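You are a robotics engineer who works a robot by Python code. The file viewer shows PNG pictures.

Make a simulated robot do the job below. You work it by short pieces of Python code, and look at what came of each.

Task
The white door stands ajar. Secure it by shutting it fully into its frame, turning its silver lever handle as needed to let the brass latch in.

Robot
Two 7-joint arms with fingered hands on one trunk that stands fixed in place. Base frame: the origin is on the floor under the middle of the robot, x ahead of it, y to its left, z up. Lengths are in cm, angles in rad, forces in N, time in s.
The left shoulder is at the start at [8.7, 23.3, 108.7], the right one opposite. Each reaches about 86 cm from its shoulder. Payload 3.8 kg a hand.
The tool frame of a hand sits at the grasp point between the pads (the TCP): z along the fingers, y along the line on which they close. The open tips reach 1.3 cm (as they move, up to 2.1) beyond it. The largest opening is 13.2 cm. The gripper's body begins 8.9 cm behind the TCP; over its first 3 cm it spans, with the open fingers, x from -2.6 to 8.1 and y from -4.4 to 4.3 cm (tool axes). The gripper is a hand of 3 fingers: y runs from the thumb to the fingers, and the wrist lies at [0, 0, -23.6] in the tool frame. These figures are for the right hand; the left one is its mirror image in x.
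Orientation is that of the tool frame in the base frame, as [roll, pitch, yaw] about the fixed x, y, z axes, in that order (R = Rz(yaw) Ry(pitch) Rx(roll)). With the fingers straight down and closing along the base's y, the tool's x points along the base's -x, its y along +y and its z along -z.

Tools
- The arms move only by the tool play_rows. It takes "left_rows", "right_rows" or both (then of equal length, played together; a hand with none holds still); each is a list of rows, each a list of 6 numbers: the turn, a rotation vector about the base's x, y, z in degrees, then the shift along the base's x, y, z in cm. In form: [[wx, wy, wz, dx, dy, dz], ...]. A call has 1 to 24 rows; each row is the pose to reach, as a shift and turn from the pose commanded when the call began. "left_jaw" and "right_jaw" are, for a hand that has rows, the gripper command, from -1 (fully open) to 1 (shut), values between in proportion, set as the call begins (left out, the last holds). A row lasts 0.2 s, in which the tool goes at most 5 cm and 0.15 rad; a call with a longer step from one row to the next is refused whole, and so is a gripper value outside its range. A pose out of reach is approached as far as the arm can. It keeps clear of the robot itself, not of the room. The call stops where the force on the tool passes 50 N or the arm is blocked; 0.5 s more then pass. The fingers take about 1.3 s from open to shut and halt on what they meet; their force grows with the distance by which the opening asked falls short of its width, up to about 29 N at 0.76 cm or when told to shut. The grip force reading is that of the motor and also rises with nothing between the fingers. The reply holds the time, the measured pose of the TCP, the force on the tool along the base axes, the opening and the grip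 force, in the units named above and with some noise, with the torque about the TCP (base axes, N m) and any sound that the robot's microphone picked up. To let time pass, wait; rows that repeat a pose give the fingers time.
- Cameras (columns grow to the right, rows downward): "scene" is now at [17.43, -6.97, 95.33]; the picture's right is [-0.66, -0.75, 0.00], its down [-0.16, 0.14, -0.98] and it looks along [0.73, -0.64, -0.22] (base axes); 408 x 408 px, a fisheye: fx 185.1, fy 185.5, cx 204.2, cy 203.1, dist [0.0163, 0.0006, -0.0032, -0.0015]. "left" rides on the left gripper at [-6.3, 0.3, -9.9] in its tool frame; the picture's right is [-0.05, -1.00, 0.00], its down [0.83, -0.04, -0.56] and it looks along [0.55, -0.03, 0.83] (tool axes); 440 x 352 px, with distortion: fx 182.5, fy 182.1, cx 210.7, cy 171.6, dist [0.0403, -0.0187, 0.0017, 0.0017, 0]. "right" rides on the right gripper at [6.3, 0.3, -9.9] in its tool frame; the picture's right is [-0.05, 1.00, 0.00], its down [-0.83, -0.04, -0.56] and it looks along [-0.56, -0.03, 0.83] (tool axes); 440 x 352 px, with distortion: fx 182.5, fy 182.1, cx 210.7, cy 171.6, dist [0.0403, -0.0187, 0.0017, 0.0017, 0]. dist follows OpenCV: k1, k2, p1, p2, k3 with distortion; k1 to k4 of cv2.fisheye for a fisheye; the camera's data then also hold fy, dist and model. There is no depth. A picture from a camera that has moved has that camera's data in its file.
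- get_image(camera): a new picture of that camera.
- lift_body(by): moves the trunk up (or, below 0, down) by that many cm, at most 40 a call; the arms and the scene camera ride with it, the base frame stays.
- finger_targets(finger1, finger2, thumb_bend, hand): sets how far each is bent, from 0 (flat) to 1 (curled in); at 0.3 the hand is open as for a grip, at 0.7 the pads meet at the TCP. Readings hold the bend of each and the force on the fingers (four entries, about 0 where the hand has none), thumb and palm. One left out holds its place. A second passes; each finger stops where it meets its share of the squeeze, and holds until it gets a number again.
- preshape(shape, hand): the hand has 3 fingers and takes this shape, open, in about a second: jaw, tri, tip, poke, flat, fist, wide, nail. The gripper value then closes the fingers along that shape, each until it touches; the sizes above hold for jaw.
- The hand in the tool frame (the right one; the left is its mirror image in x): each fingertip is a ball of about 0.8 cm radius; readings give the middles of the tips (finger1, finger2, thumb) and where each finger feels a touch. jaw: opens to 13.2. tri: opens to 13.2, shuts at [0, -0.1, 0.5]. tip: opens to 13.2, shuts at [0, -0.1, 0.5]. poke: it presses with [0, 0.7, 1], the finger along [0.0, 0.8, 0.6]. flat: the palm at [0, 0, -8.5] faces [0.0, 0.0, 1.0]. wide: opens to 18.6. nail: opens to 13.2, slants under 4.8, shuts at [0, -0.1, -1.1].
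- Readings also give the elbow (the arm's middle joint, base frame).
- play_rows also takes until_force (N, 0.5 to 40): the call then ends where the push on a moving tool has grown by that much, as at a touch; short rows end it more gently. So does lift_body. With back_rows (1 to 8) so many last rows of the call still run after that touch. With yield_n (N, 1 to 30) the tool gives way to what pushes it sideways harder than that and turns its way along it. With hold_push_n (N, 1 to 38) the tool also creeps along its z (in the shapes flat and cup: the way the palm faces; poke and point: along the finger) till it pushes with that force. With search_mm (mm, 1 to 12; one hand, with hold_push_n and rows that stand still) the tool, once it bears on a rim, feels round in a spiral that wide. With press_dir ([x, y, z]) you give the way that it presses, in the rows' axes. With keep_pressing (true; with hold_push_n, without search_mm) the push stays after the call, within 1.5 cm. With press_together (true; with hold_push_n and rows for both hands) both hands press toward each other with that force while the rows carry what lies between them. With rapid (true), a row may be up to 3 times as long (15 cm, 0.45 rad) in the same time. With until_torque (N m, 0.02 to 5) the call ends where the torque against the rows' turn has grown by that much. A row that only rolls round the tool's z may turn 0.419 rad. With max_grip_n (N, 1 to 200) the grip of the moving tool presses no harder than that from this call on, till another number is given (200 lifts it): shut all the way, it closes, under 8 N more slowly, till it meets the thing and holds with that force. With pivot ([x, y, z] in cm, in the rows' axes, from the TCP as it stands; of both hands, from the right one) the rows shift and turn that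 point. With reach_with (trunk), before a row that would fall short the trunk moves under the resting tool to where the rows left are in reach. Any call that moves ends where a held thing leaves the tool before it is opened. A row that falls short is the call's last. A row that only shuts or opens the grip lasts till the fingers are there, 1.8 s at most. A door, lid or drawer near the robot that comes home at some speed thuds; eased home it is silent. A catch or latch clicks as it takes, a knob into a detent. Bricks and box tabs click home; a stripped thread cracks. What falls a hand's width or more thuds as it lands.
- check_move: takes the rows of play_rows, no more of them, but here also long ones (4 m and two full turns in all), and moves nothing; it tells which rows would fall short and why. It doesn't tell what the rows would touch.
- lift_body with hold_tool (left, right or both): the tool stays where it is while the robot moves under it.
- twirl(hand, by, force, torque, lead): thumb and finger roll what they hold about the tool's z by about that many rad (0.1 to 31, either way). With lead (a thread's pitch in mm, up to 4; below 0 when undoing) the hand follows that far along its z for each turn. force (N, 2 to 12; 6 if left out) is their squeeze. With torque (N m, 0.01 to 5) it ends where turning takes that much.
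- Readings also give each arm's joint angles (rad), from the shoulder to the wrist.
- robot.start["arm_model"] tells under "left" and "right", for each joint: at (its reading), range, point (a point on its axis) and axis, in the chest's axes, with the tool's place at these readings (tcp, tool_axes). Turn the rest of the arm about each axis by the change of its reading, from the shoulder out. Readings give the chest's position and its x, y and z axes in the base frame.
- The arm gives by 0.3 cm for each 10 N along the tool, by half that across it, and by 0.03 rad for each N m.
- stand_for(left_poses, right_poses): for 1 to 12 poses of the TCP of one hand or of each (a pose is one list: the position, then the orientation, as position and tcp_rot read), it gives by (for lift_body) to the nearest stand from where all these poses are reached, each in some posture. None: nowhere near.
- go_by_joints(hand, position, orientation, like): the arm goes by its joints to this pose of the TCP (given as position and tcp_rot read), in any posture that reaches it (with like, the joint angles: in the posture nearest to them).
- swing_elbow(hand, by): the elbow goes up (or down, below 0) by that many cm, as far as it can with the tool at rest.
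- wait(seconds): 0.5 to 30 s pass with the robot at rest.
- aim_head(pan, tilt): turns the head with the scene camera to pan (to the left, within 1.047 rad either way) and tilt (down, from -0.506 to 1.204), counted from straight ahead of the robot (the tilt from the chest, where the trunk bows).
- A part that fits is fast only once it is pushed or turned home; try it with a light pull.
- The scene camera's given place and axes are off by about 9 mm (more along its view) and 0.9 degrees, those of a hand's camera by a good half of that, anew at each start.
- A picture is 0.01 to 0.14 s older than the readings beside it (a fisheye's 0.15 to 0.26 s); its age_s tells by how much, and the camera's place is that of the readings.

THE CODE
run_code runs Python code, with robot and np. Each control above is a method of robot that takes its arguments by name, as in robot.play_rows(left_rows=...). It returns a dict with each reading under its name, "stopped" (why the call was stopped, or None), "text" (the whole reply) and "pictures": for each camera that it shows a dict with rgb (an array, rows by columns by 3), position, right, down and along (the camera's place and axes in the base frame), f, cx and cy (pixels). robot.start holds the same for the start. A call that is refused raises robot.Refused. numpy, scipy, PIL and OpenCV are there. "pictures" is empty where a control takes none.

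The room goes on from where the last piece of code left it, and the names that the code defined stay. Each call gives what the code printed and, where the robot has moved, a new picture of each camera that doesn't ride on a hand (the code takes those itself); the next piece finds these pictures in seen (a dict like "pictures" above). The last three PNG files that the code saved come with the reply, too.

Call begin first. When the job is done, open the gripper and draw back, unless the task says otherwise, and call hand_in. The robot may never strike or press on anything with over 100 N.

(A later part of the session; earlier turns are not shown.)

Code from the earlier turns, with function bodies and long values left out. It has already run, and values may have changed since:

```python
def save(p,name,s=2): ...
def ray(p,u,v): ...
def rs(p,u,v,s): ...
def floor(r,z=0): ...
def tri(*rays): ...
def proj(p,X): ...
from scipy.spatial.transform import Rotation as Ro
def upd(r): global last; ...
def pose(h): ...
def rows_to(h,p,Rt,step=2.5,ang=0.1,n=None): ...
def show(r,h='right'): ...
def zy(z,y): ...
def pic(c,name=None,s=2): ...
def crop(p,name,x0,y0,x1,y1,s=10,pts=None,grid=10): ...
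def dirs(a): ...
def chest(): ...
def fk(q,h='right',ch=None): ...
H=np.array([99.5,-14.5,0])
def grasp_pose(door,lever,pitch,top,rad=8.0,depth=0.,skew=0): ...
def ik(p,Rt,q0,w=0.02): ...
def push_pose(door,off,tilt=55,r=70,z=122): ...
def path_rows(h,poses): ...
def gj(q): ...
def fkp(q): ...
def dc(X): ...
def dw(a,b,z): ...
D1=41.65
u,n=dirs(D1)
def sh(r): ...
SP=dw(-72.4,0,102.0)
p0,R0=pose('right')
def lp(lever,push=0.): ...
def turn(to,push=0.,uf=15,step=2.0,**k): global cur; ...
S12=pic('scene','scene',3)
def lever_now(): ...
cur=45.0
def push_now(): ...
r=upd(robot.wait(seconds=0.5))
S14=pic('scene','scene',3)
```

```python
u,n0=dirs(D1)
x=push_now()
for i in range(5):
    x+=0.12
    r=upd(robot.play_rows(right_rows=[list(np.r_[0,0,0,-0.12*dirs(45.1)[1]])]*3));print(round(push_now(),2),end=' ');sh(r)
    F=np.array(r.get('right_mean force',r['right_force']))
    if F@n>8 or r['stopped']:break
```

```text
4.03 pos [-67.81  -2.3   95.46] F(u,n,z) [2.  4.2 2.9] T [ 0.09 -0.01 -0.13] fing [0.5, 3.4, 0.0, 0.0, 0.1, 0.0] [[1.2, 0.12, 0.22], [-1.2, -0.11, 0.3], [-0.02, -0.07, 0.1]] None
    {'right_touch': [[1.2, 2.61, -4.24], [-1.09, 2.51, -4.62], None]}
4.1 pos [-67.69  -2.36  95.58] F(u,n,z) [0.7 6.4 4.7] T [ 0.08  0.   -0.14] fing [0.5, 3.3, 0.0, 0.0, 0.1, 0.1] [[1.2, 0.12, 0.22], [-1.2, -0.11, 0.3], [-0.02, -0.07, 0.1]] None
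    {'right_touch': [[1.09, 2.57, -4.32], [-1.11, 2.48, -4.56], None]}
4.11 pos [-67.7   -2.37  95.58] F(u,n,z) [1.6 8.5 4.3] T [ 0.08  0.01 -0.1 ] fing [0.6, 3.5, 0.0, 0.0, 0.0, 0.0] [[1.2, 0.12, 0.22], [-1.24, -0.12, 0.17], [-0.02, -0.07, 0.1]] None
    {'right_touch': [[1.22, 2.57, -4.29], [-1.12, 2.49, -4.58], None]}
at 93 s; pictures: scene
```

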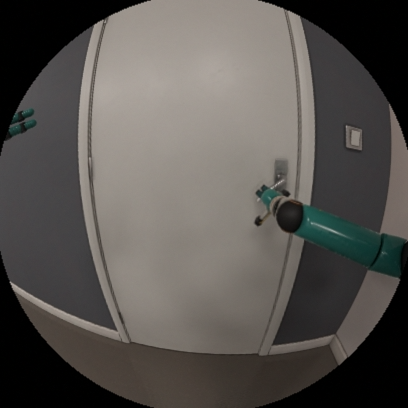

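```python
r=upd(robot.play_rows(right_rows=[list(np.r_[0,0,0,0.2*dirs(45.1)[1]])]*3));sh(r)
xp=push_now();print(xp)
for a0,a1 in ((45,22),(22,-2)):
    r=upd(robot.play_rows(right_rows=path_rows('right',[lp(a,xp) for a in np.linspace(a0,a1,17)[1:]]),hold_push_n=3));sh(r);print(push_now())
    if r['stopped']:break
R15=pic('right','a',2)
```

```text
pos [-67.7   -2.36  95.57] F(u,n,z) [3.  4.6 4.3] T [ 0.09  0.05 -0.16] fing [0.7, 3.9, 0.1, 0.1, 0.1, 0.0] [[1.2, 0.12, 0.22], [-1.16, -0.13, 0.31], [-0.02, -0.07, 0.1]] None
    {'right_touch': [[1.18, 2.69, -4.22], [-1.11, 2.49, -4.62], None]}
4.099987126842221
pos [-66.11  -2.29  97.4 ] F(u,n,z) [1.5 0.8 2.3] T [ 0.08  0.04 -0.09] fing [0.0, 2.9, 0.1, 0.0, 0.0, 0.0] [[1.2, 0.12, 0.22], [-1.17, -0.1, 0.28], [-0.02, -0.07, 0.1]] None
    {'right_touch': [None, [-1.19, 2.44, -4.55], None]}
4.0837023998401465
pos [-64.63  -2.2  100.7 ] F(u,n,z) [ 0.7  2.9 -0.3] T [ 0.07 -0.02 -0.03] fing [0.0, 0.6, 0.0, 0.0, 0.0, 0.0] [[1.2, 0.12, 0.22], [-1.2, -0.13, 0.17], [-0.02, -0.07, 0.1]] None
   >> heard: thud
    {'right_touch': [None, [-1.18, 2.42, -4.6], None]}
4.047580056589
at 101 s; pictures: scene, a.png
```

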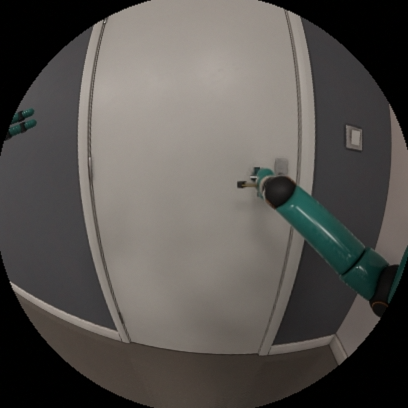

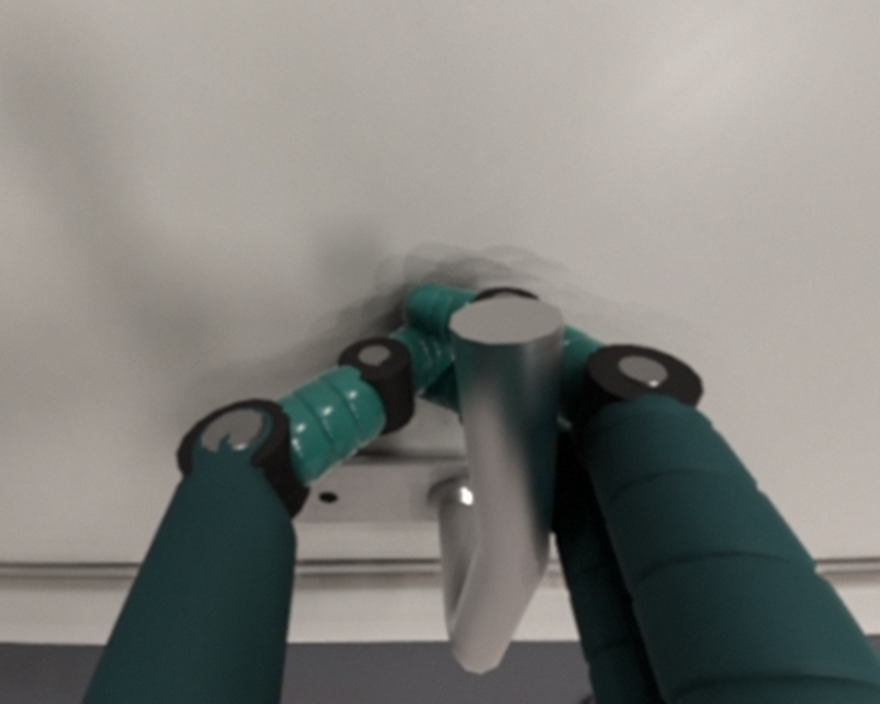

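```python
D1=45.15;u,n=dirs(D1)
p,Rt=pose('right');print(dc(p))
r=upd(robot.play_rows(right_rows=rows_to('right',p+0.4*n+[0,0,102.15-p[2]],Rt,step=0.3)));sh(r)
Rq=pic('right','a',2);Sq=pic('scene','scene',3)
r=upd(robot.play_rows(right_rows=[list(np.r_[0,0,0,n*d]) for d in np.linspace(0,4,25)[1:]],until_force=6));sh(r)
r=upd(robot.wait(seconds=0.5));sh(r)
Rp=pic('right','b',2);Sp=pic('scene','scene',3);crop(Sp,'c',220,310,300,380,12)
```

```text
[-64.65   1.75 100.7 ]
pos [-64.69   2.01 102.  ] F(u,n,z) [0.4 0.4 0.2] T [ 0.04 -0.    0.01] fing [0.0, 0.0, 0.0, 0.0, 0.1, 0.0] [[1.2, 0.12, 0.22], [-1.2, -0.13, 0.17], [-0.02, -0.07, 0.1]] None
pos [-64.78   4.38 101.91] F(u,n,z) [-1.3 -2.2  0.3] T [-0.08  0.03  0.03] fing [0.0, 0.2, 0.1, 0.1, 2.0, 0.0] [[1.2, 0.12, 0.22], [-1.22, -0.29, 0.31], [-0.02, -0.07, 0.1]] stopped in row 18 (right hand): the force on the tool changed by as much as was asked; the commanded pose now lies on the row's line, as far along as the tool got
    {'right_touch': [None, None, [0.11, -0.63, -1.85]]}
pos [-64.77   4.38 101.91] F(u,n,z) [-1.5 -2.2 -0. ] T [-0.09  0.02 -0.01] fing [0.1, 0.2, 0.1, 0.0, 1.9, 0.0] [[1.2, 0.12, 0.22], [-1.22, -0.29, 0.31], [-0.02, -0.07, 0.1]] None
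    {'right_touch': [None, None, [0.08, -0.64, -1.8]]}
at 107 s; pictures: scene, b.png, scene.png, c.png
```

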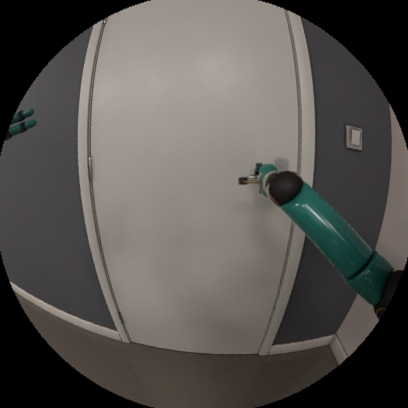

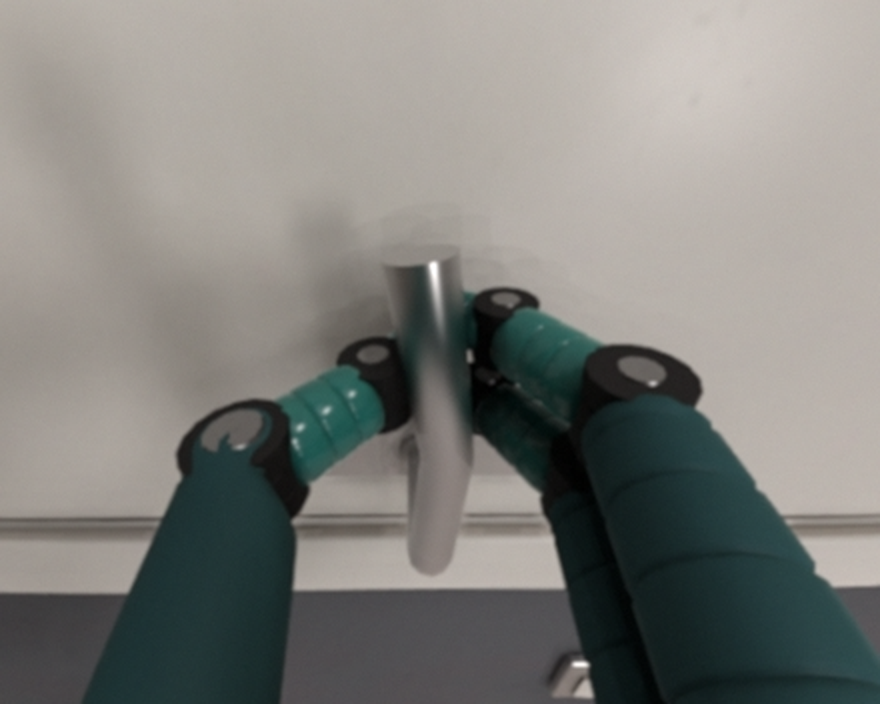

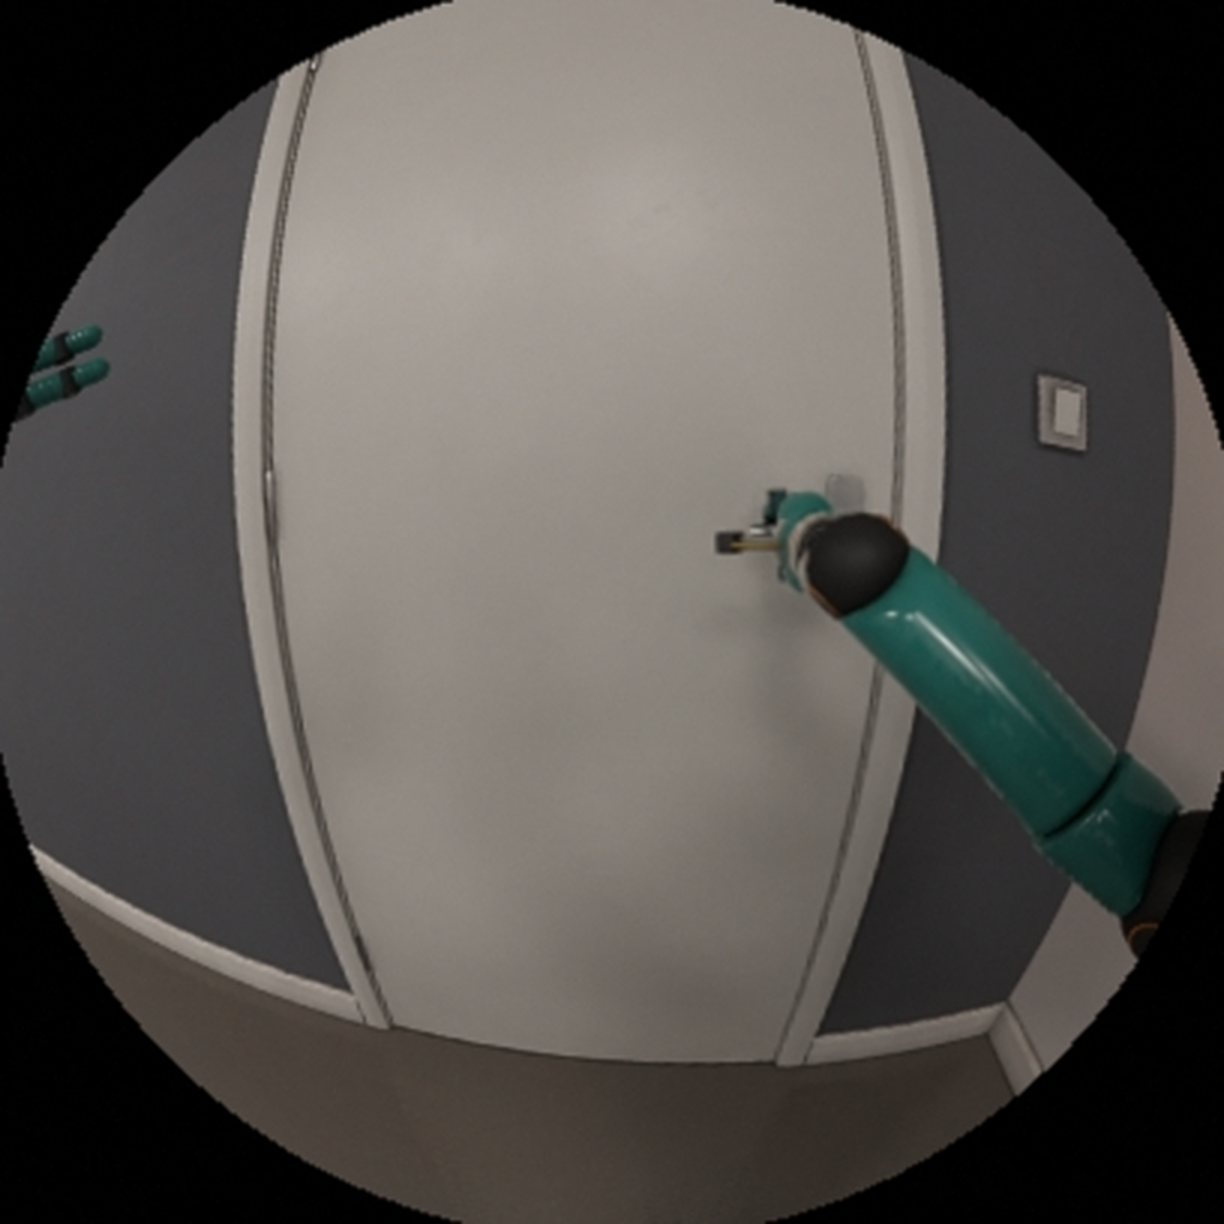

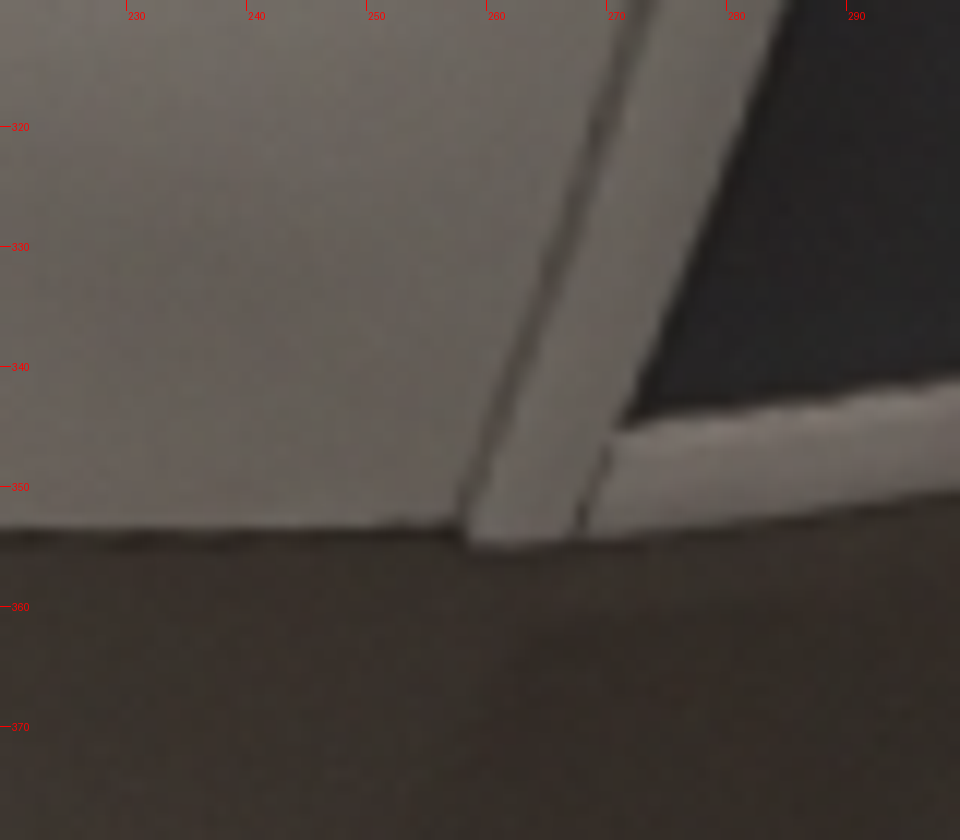

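```python
p,Rt=pose('right')
r=upd(robot.play_rows(right_rows=rows_to('right',p-2.0*n+[0,0,0.1],Rt,step=0.3),until_force=4));sh(r)
r=upd(robot.play_rows(right_rows=[list(np.r_[0,0,0,-n*d]) for d in np.linspace(0,1.2,21)[1:]],until_force=3));sh(r)
p,Rt=pose('right')
r=upd(robot.play_rows(right_rows=rows_to('right',p+1.4*n,Rt,step=0.2)));sh(r)
r=upd(robot.play_rows(right_rows=[[0]*6]*4,right_jaw=-0.5));sh(r)
p,Rt=pose('right')
r=upd(robot.play_rows(right_rows=rows_to('right',p+15*n,Rt,step=1.0),until_force=5));sh(r)
Rz=pic('right','a',2)
```

```text
pos [-64.78   4.25 102.05] F(u,n,z) [-0.6 -2.4 -4.4] T [-0.13  0.01  0.01] fing [0.0, 0.0, 0.0, 0.1, 4.0, 0.0] [[1.2, 0.12, 0.22], [-1.22, -0.29, 0.31], [-0.02, -0.07, 0.1]] stopped in row 3 (right hand): the force on the tool changed by as much as was asked; the commanded pose now lies on the row's line, as far along as the tool got
    {'right_touch': [None, None, [0.05, -0.65, -1.79]]}
pos [-64.77   4.19 102.08] F(u,n,z) [-0.6 -1.3 -5.3] T [-0.13  0.01  0.01] fing [0.0, 0.0, 0.1, 0.1, 4.7, 0.0] [[1.2, 0.12, 0.22], [-1.22, -0.29, 0.31], [-0.02, -0.07, 0.1]] stopped in row 4 (right hand): the force on the tool changed by as much as was asked; the commanded pose now lies on the row's line, as far along as the tool got
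    {'right_touch': [None, None, [0.11, -0.59, -1.85]]}
pos [-64.87   4.58 101.88] F(u,n,z) [  0.5 -19.7   0.2] T [-0.01  0.03  0.  ] fing [0.1, 2.3, 0.0, 0.0, 32.6, 0.1] [[1.2, 0.12, 0.22], [-1.22, -0.29, 0.31], [-0.05, -0.29, 0.24]] None
    {'right_touch': [None, [-1.21, 1.11, -1.4], [0.03, -0.15, -0.24]]}
pos [-64.81   4.69 101.87] F(u,n,z) [-0.1 -0.5 -0.6] T [ 0.01 -0.    0.03] fing [0.0, 0.0, 0.0, 0.0, 0.1, 0.1] [[1.22, 5.78, 0.45], [-1.2, 5.71, 0.64], [0.01, -5.79, 0.34]] None
pos [-64.68  20.6  102.07] F(u,n,z) [ 0.1  0.5 -0.2] T [-0.02  0.04 -0.02] fing [0.0, 0.0, 0.1, 0.0, 0.1, 0.0] [[1.22, 5.78, 0.45], [-1.2, 5.71, 0.64], [0.01, -5.79, 0.34]] None
at 122 s; pictures: scene, a.png
```

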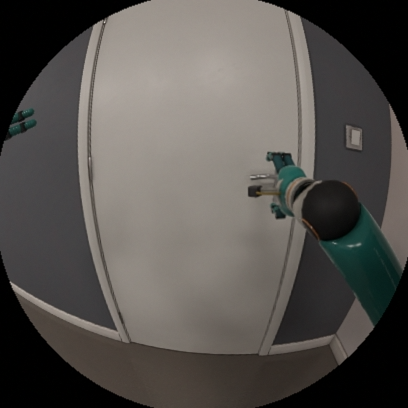

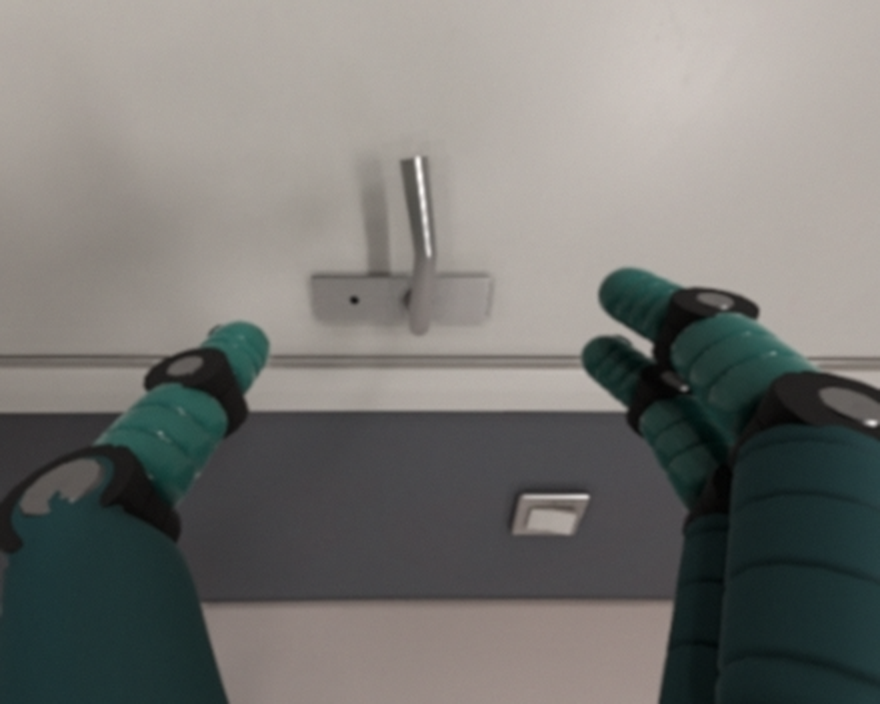

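```python
Rf=zy(-n,[0,0,1])
r=upd(robot.play_rows(right_rows=rows_to('right',dw(-64,12,116),Rf,step=1.5),right_jaw=0.9));sh(r)
r=upd(robot.play_rows(right_rows=rows_to('right',dw(-64,3.5,116),Rf,step=0.8),until_force=3));sh(r)
r=upd(robot.play_rows(right_rows=rows_to('right',dw(-64,0.8,116),Rf,n=22),until_force=4));sh(r)
r=upd(robot.wait(seconds=0.5));sh(r)
r=upd(robot.play_rows(right_rows=rows_to('right',dw(-64,18,116),Rf,step=1.2)));sh(r)
r=upd(robot.play_rows(right_rows=rows_to('right',dw(-72,21,90),Rf,step=2),right_jaw=-1));sh(r);show(r)
upd(robot.wait(seconds=3))
Sf=pic('scene','scene',3);crop(Sf,'b',220,130,330,220,9);Lf=pic('left','left',2)
```

```text
pos [-64.03  11.87 116.11] F(u,n,z) [-0.1 -0.1 -1.2] T [ 0.04 -0.04  0.01] fing [0.0, 0.1, 0.0, 0.0, 0.0, 0.0] [[1.23, 1.18, 0.47], [-1.23, 1.01, 0.49], [0.01, -1.31, 0.43]] None
pos [-63.85   3.57 116.04] F(u,n,z) [-0.1 -0.2 -0.5] T [-0.03  0.   -0.01] fing [0.1, 0.0, 0.0, 0.0, 0.0, 0.1] [[1.23, 1.18, 0.47], [-1.18, 1.05, 0.48], [0.01, -1.31, 0.43]] None
pos [-63.97   2.08 115.91] F(u,n,z) [-0.1  0.7 -0.3] T [ 0.02  0.02 -0.01] fing [0.0, 0.1, 0.1, 0.0, 0.7, 0.0] [[1.23, 1.18, 0.47], [-1.18, 1.05, 0.48], [-0.01, -1.24, 0.4]] stopped in row 15 (right hand): the force on the tool changed by as much as was asked; the commanded pose now lies on the row's line, as far along as the tool got
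    {'right_touch': [None, None, [0.12, -1.33, 1.51]]}
pos [-63.97   2.07 115.89] F(u,n,z) [-0.2  0.6  0. ] T [-0.02 -0.01  0.  ] fing [0.0, 0.1, 0.0, 0.0, 0.4, 0.1] [[1.23, 1.18, 0.47], [-1.18, 1.05, 0.48], [-0.01, -1.24, 0.4]] None
    {'right_touch': [None, None, [0.07, -1.41, 1.56]]}
pos [-64.09  16.07 115.82] F(u,n,z) [0.2 1.2 0.4] T [ 0.02  0.01 -0.01] fing [0.1, 0.1, 0.0, 0.1, 0.0, 0.0] [[1.23, 1.18, 0.47], [-1.18, 1.05, 0.48], [-0.01, -1.24, 0.4]] None
   >> right hand out of reach, approached as far as the arm can: row 13 (row 13: joint 4 at its end (1 is at the shoulder); short by 0.9 cm and 0.0 rad)
pos [-64.81  16.29 113.23] F(u,n,z) [-0.4 -1.3 -0.5] T [ 0.03 -0.01  0.01] fing [0.1, 0.1, 0.0, 0.0, 0.1, 0.0] [[1.1, 7.42, 0.41], [-1.27, 7.15, 0.51], [-0.09, -7.39, 0.41]] None
   >> right hand out of reach, approached as far as the arm can: row 2 (row 2: joint 4 at its end (1 is at the shoulder); short by 1.0 cm and 0.0 rad)
stopped None t 136.4
  position [42.24, -48.96, 113.23]
  tcp_rot [1.571, 0.002, 0.792]
  force [0.7, -1.2, -0.5]
  ft_torque [0.03, 0.01, 0.01]
  opening 12.76
  finger_force 0.0
  finger forces [0.1, 0.1, 0.0, 0.0, 0.1, 0.0]
  elbow [7.06, -54.6, 105.9]
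  joint angles [0.201, 1.253, 0.007, 2.515, -0.246, -1.747, 1.309]
at 139 s; pictures: scene, scene.png, b.png, left.png
```

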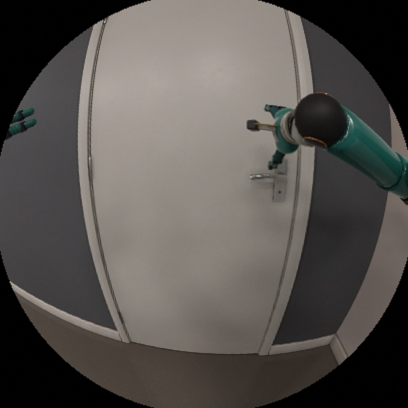

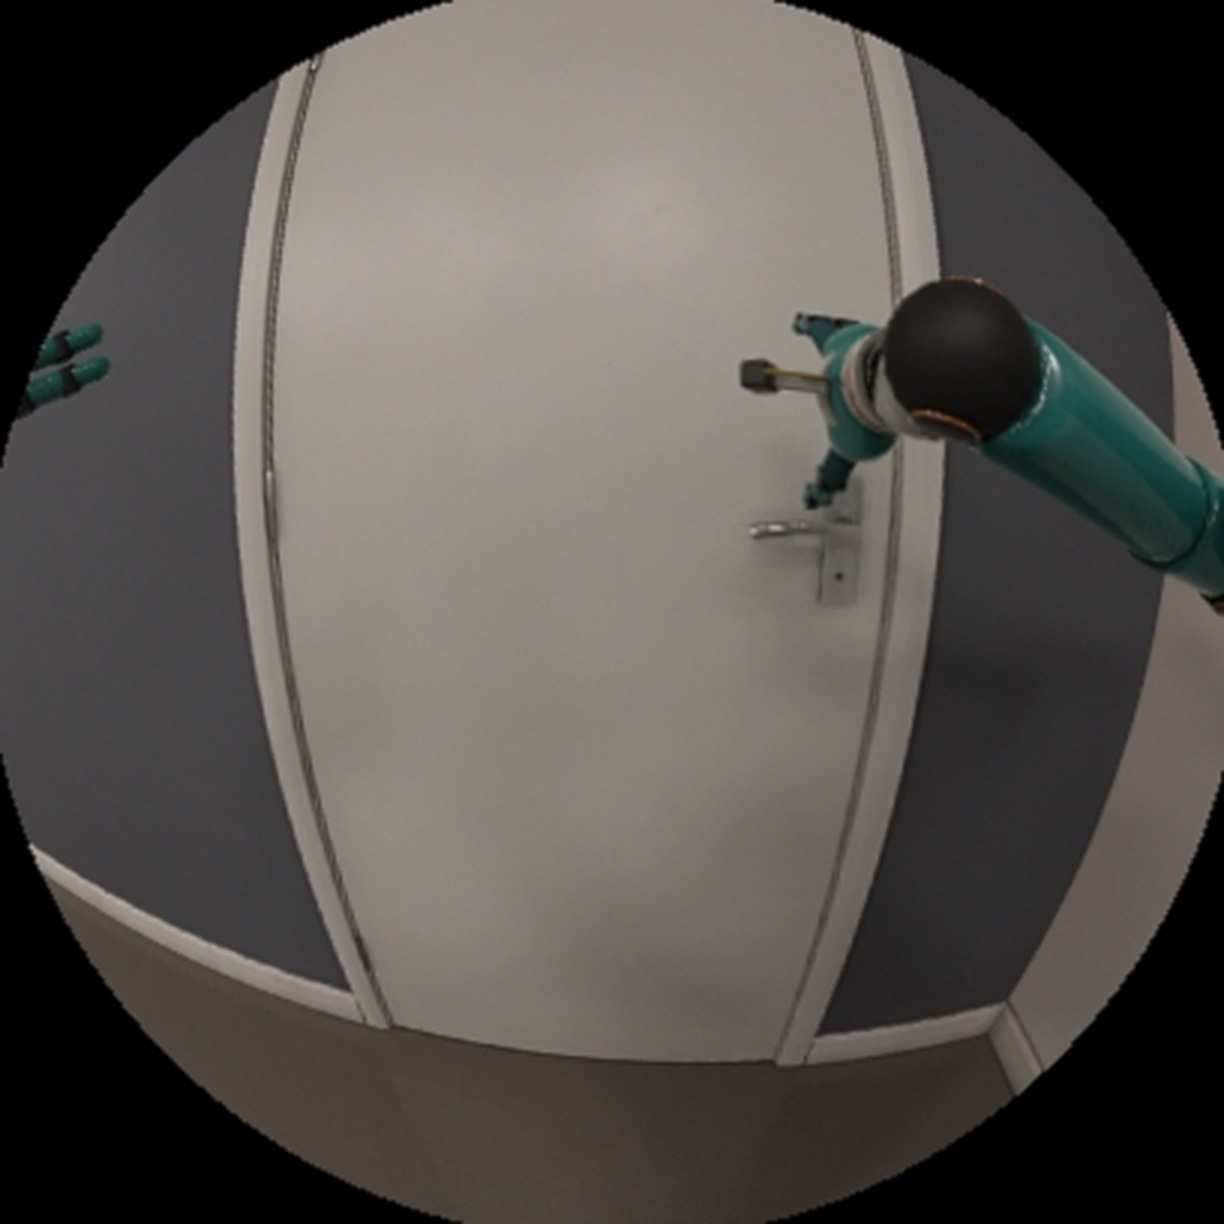

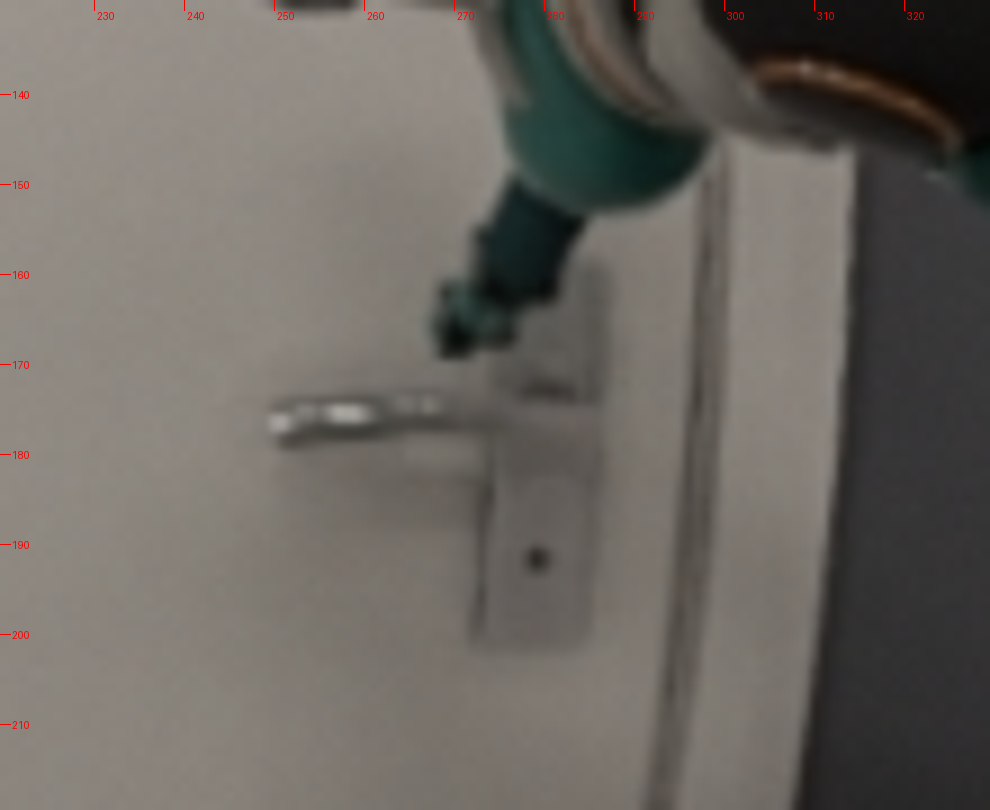

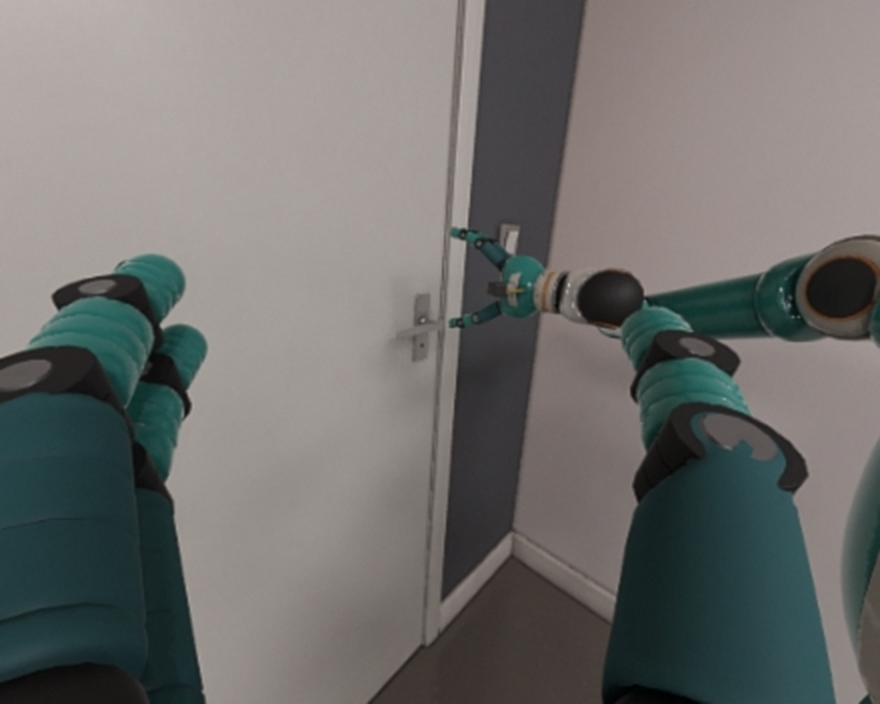

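```python
p,Rt=pose('right');W=p+Rt.apply([0,0,-23.6])
ps=[]
for s in np.linspace(0,1,17)[1:]:
    Rr=Ro.from_rotvec([0,0,np.radians(60*s)])
    ps.append((W+Rr.apply(p-W)+np.array([2,0,-5])*s,Rr*Rt))
rows=path_rows('right',ps);c=robot.check_move(right_rows=rows)['text'];print(c)
if c.startswith('every'):
    r=upd(robot.play_rows(right_rows=rows));sh(r)
upd(robot.wait(seconds=2))
Sf=pic('scene','scene',3);Lf=pic('left','left',2)
```

```text
every row is in reach
right fingertips at the last pose, as now bent (base frame): [[50.4, -24.9, 115.6], [51.0, -27.2, 115.6], [50.6, -26.1, 100.7]]
pos [-42.96  26.79 108.14] F(u,n,z) [ 0.2 -0.4 -0.5] T [ 0.    0.   -0.01] fing [0.1, 0.1, 0.0, 0.1, 0.0, 0.0] [[1.1, 7.42, 0.41], [-1.22, 7.39, 0.55], [0.02, -7.48, 0.46]] None
at 145 s; pictures: scene, scene.png, left.png
```

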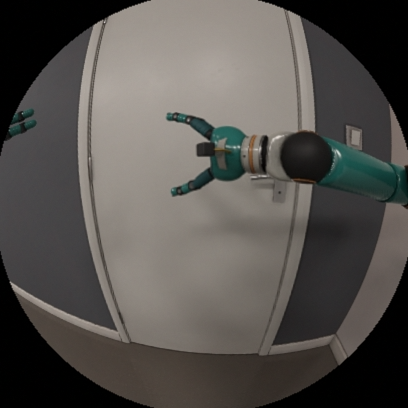

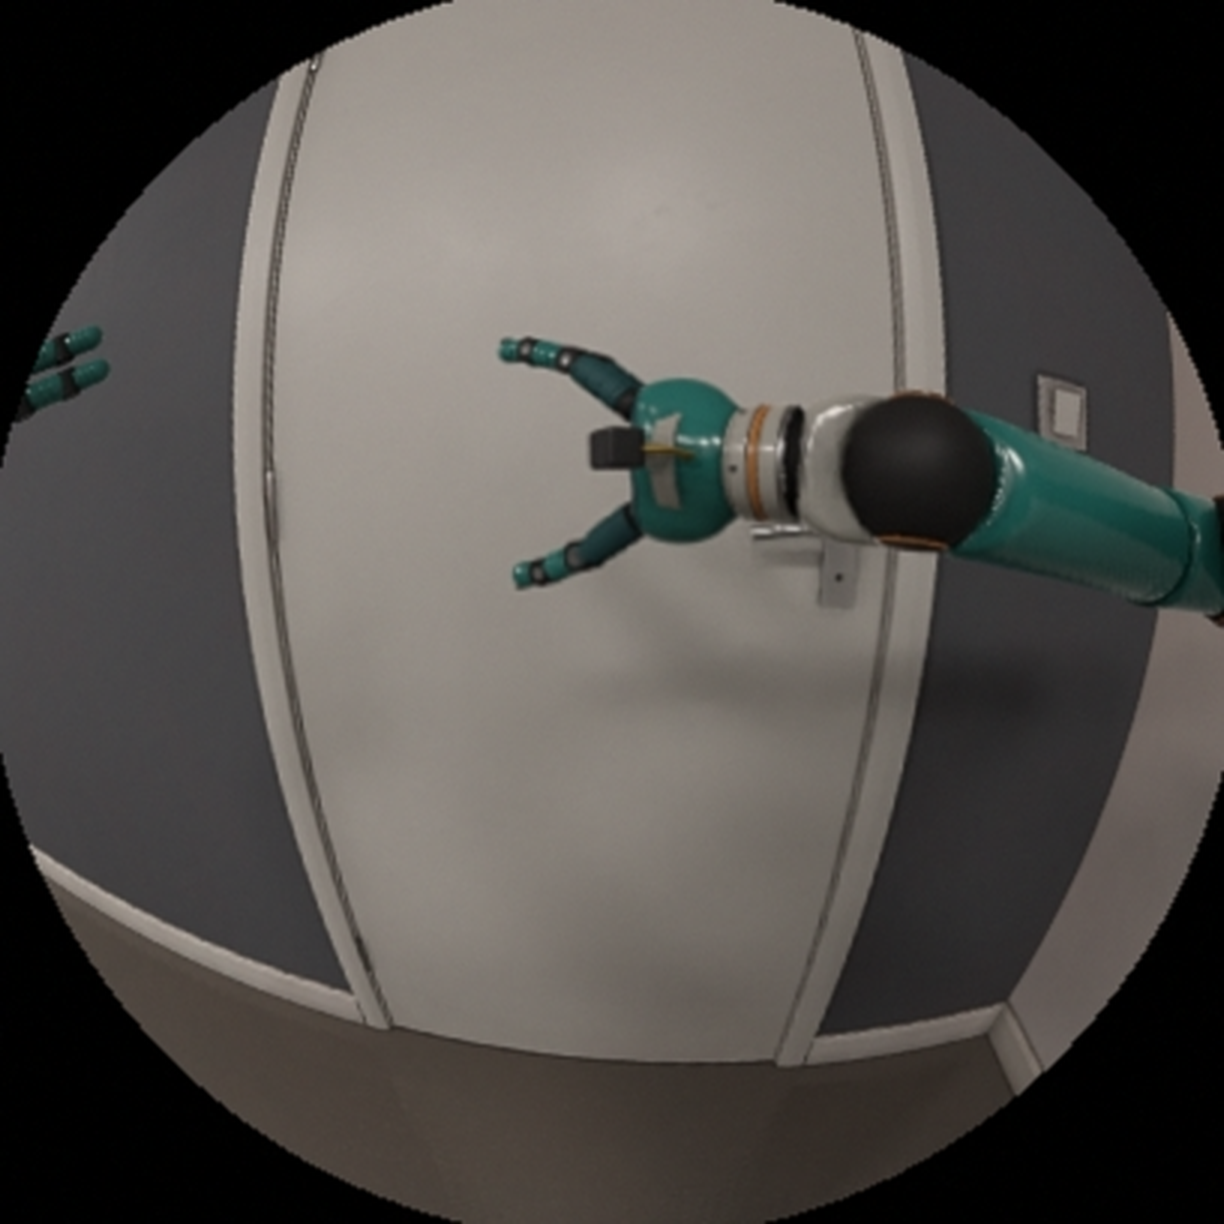

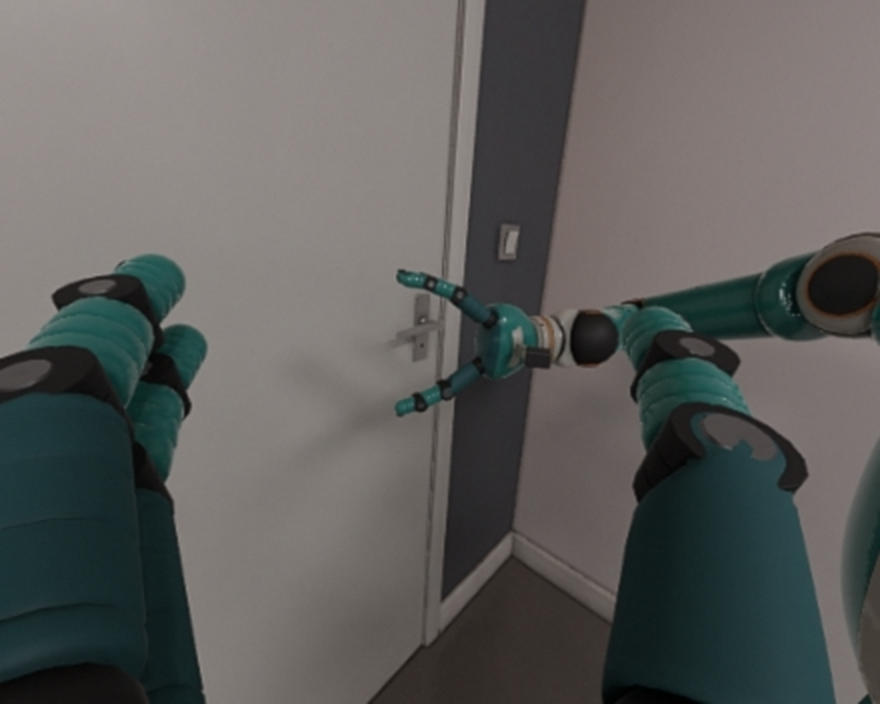

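Request:
hand_in()

```text
Handed in.
```

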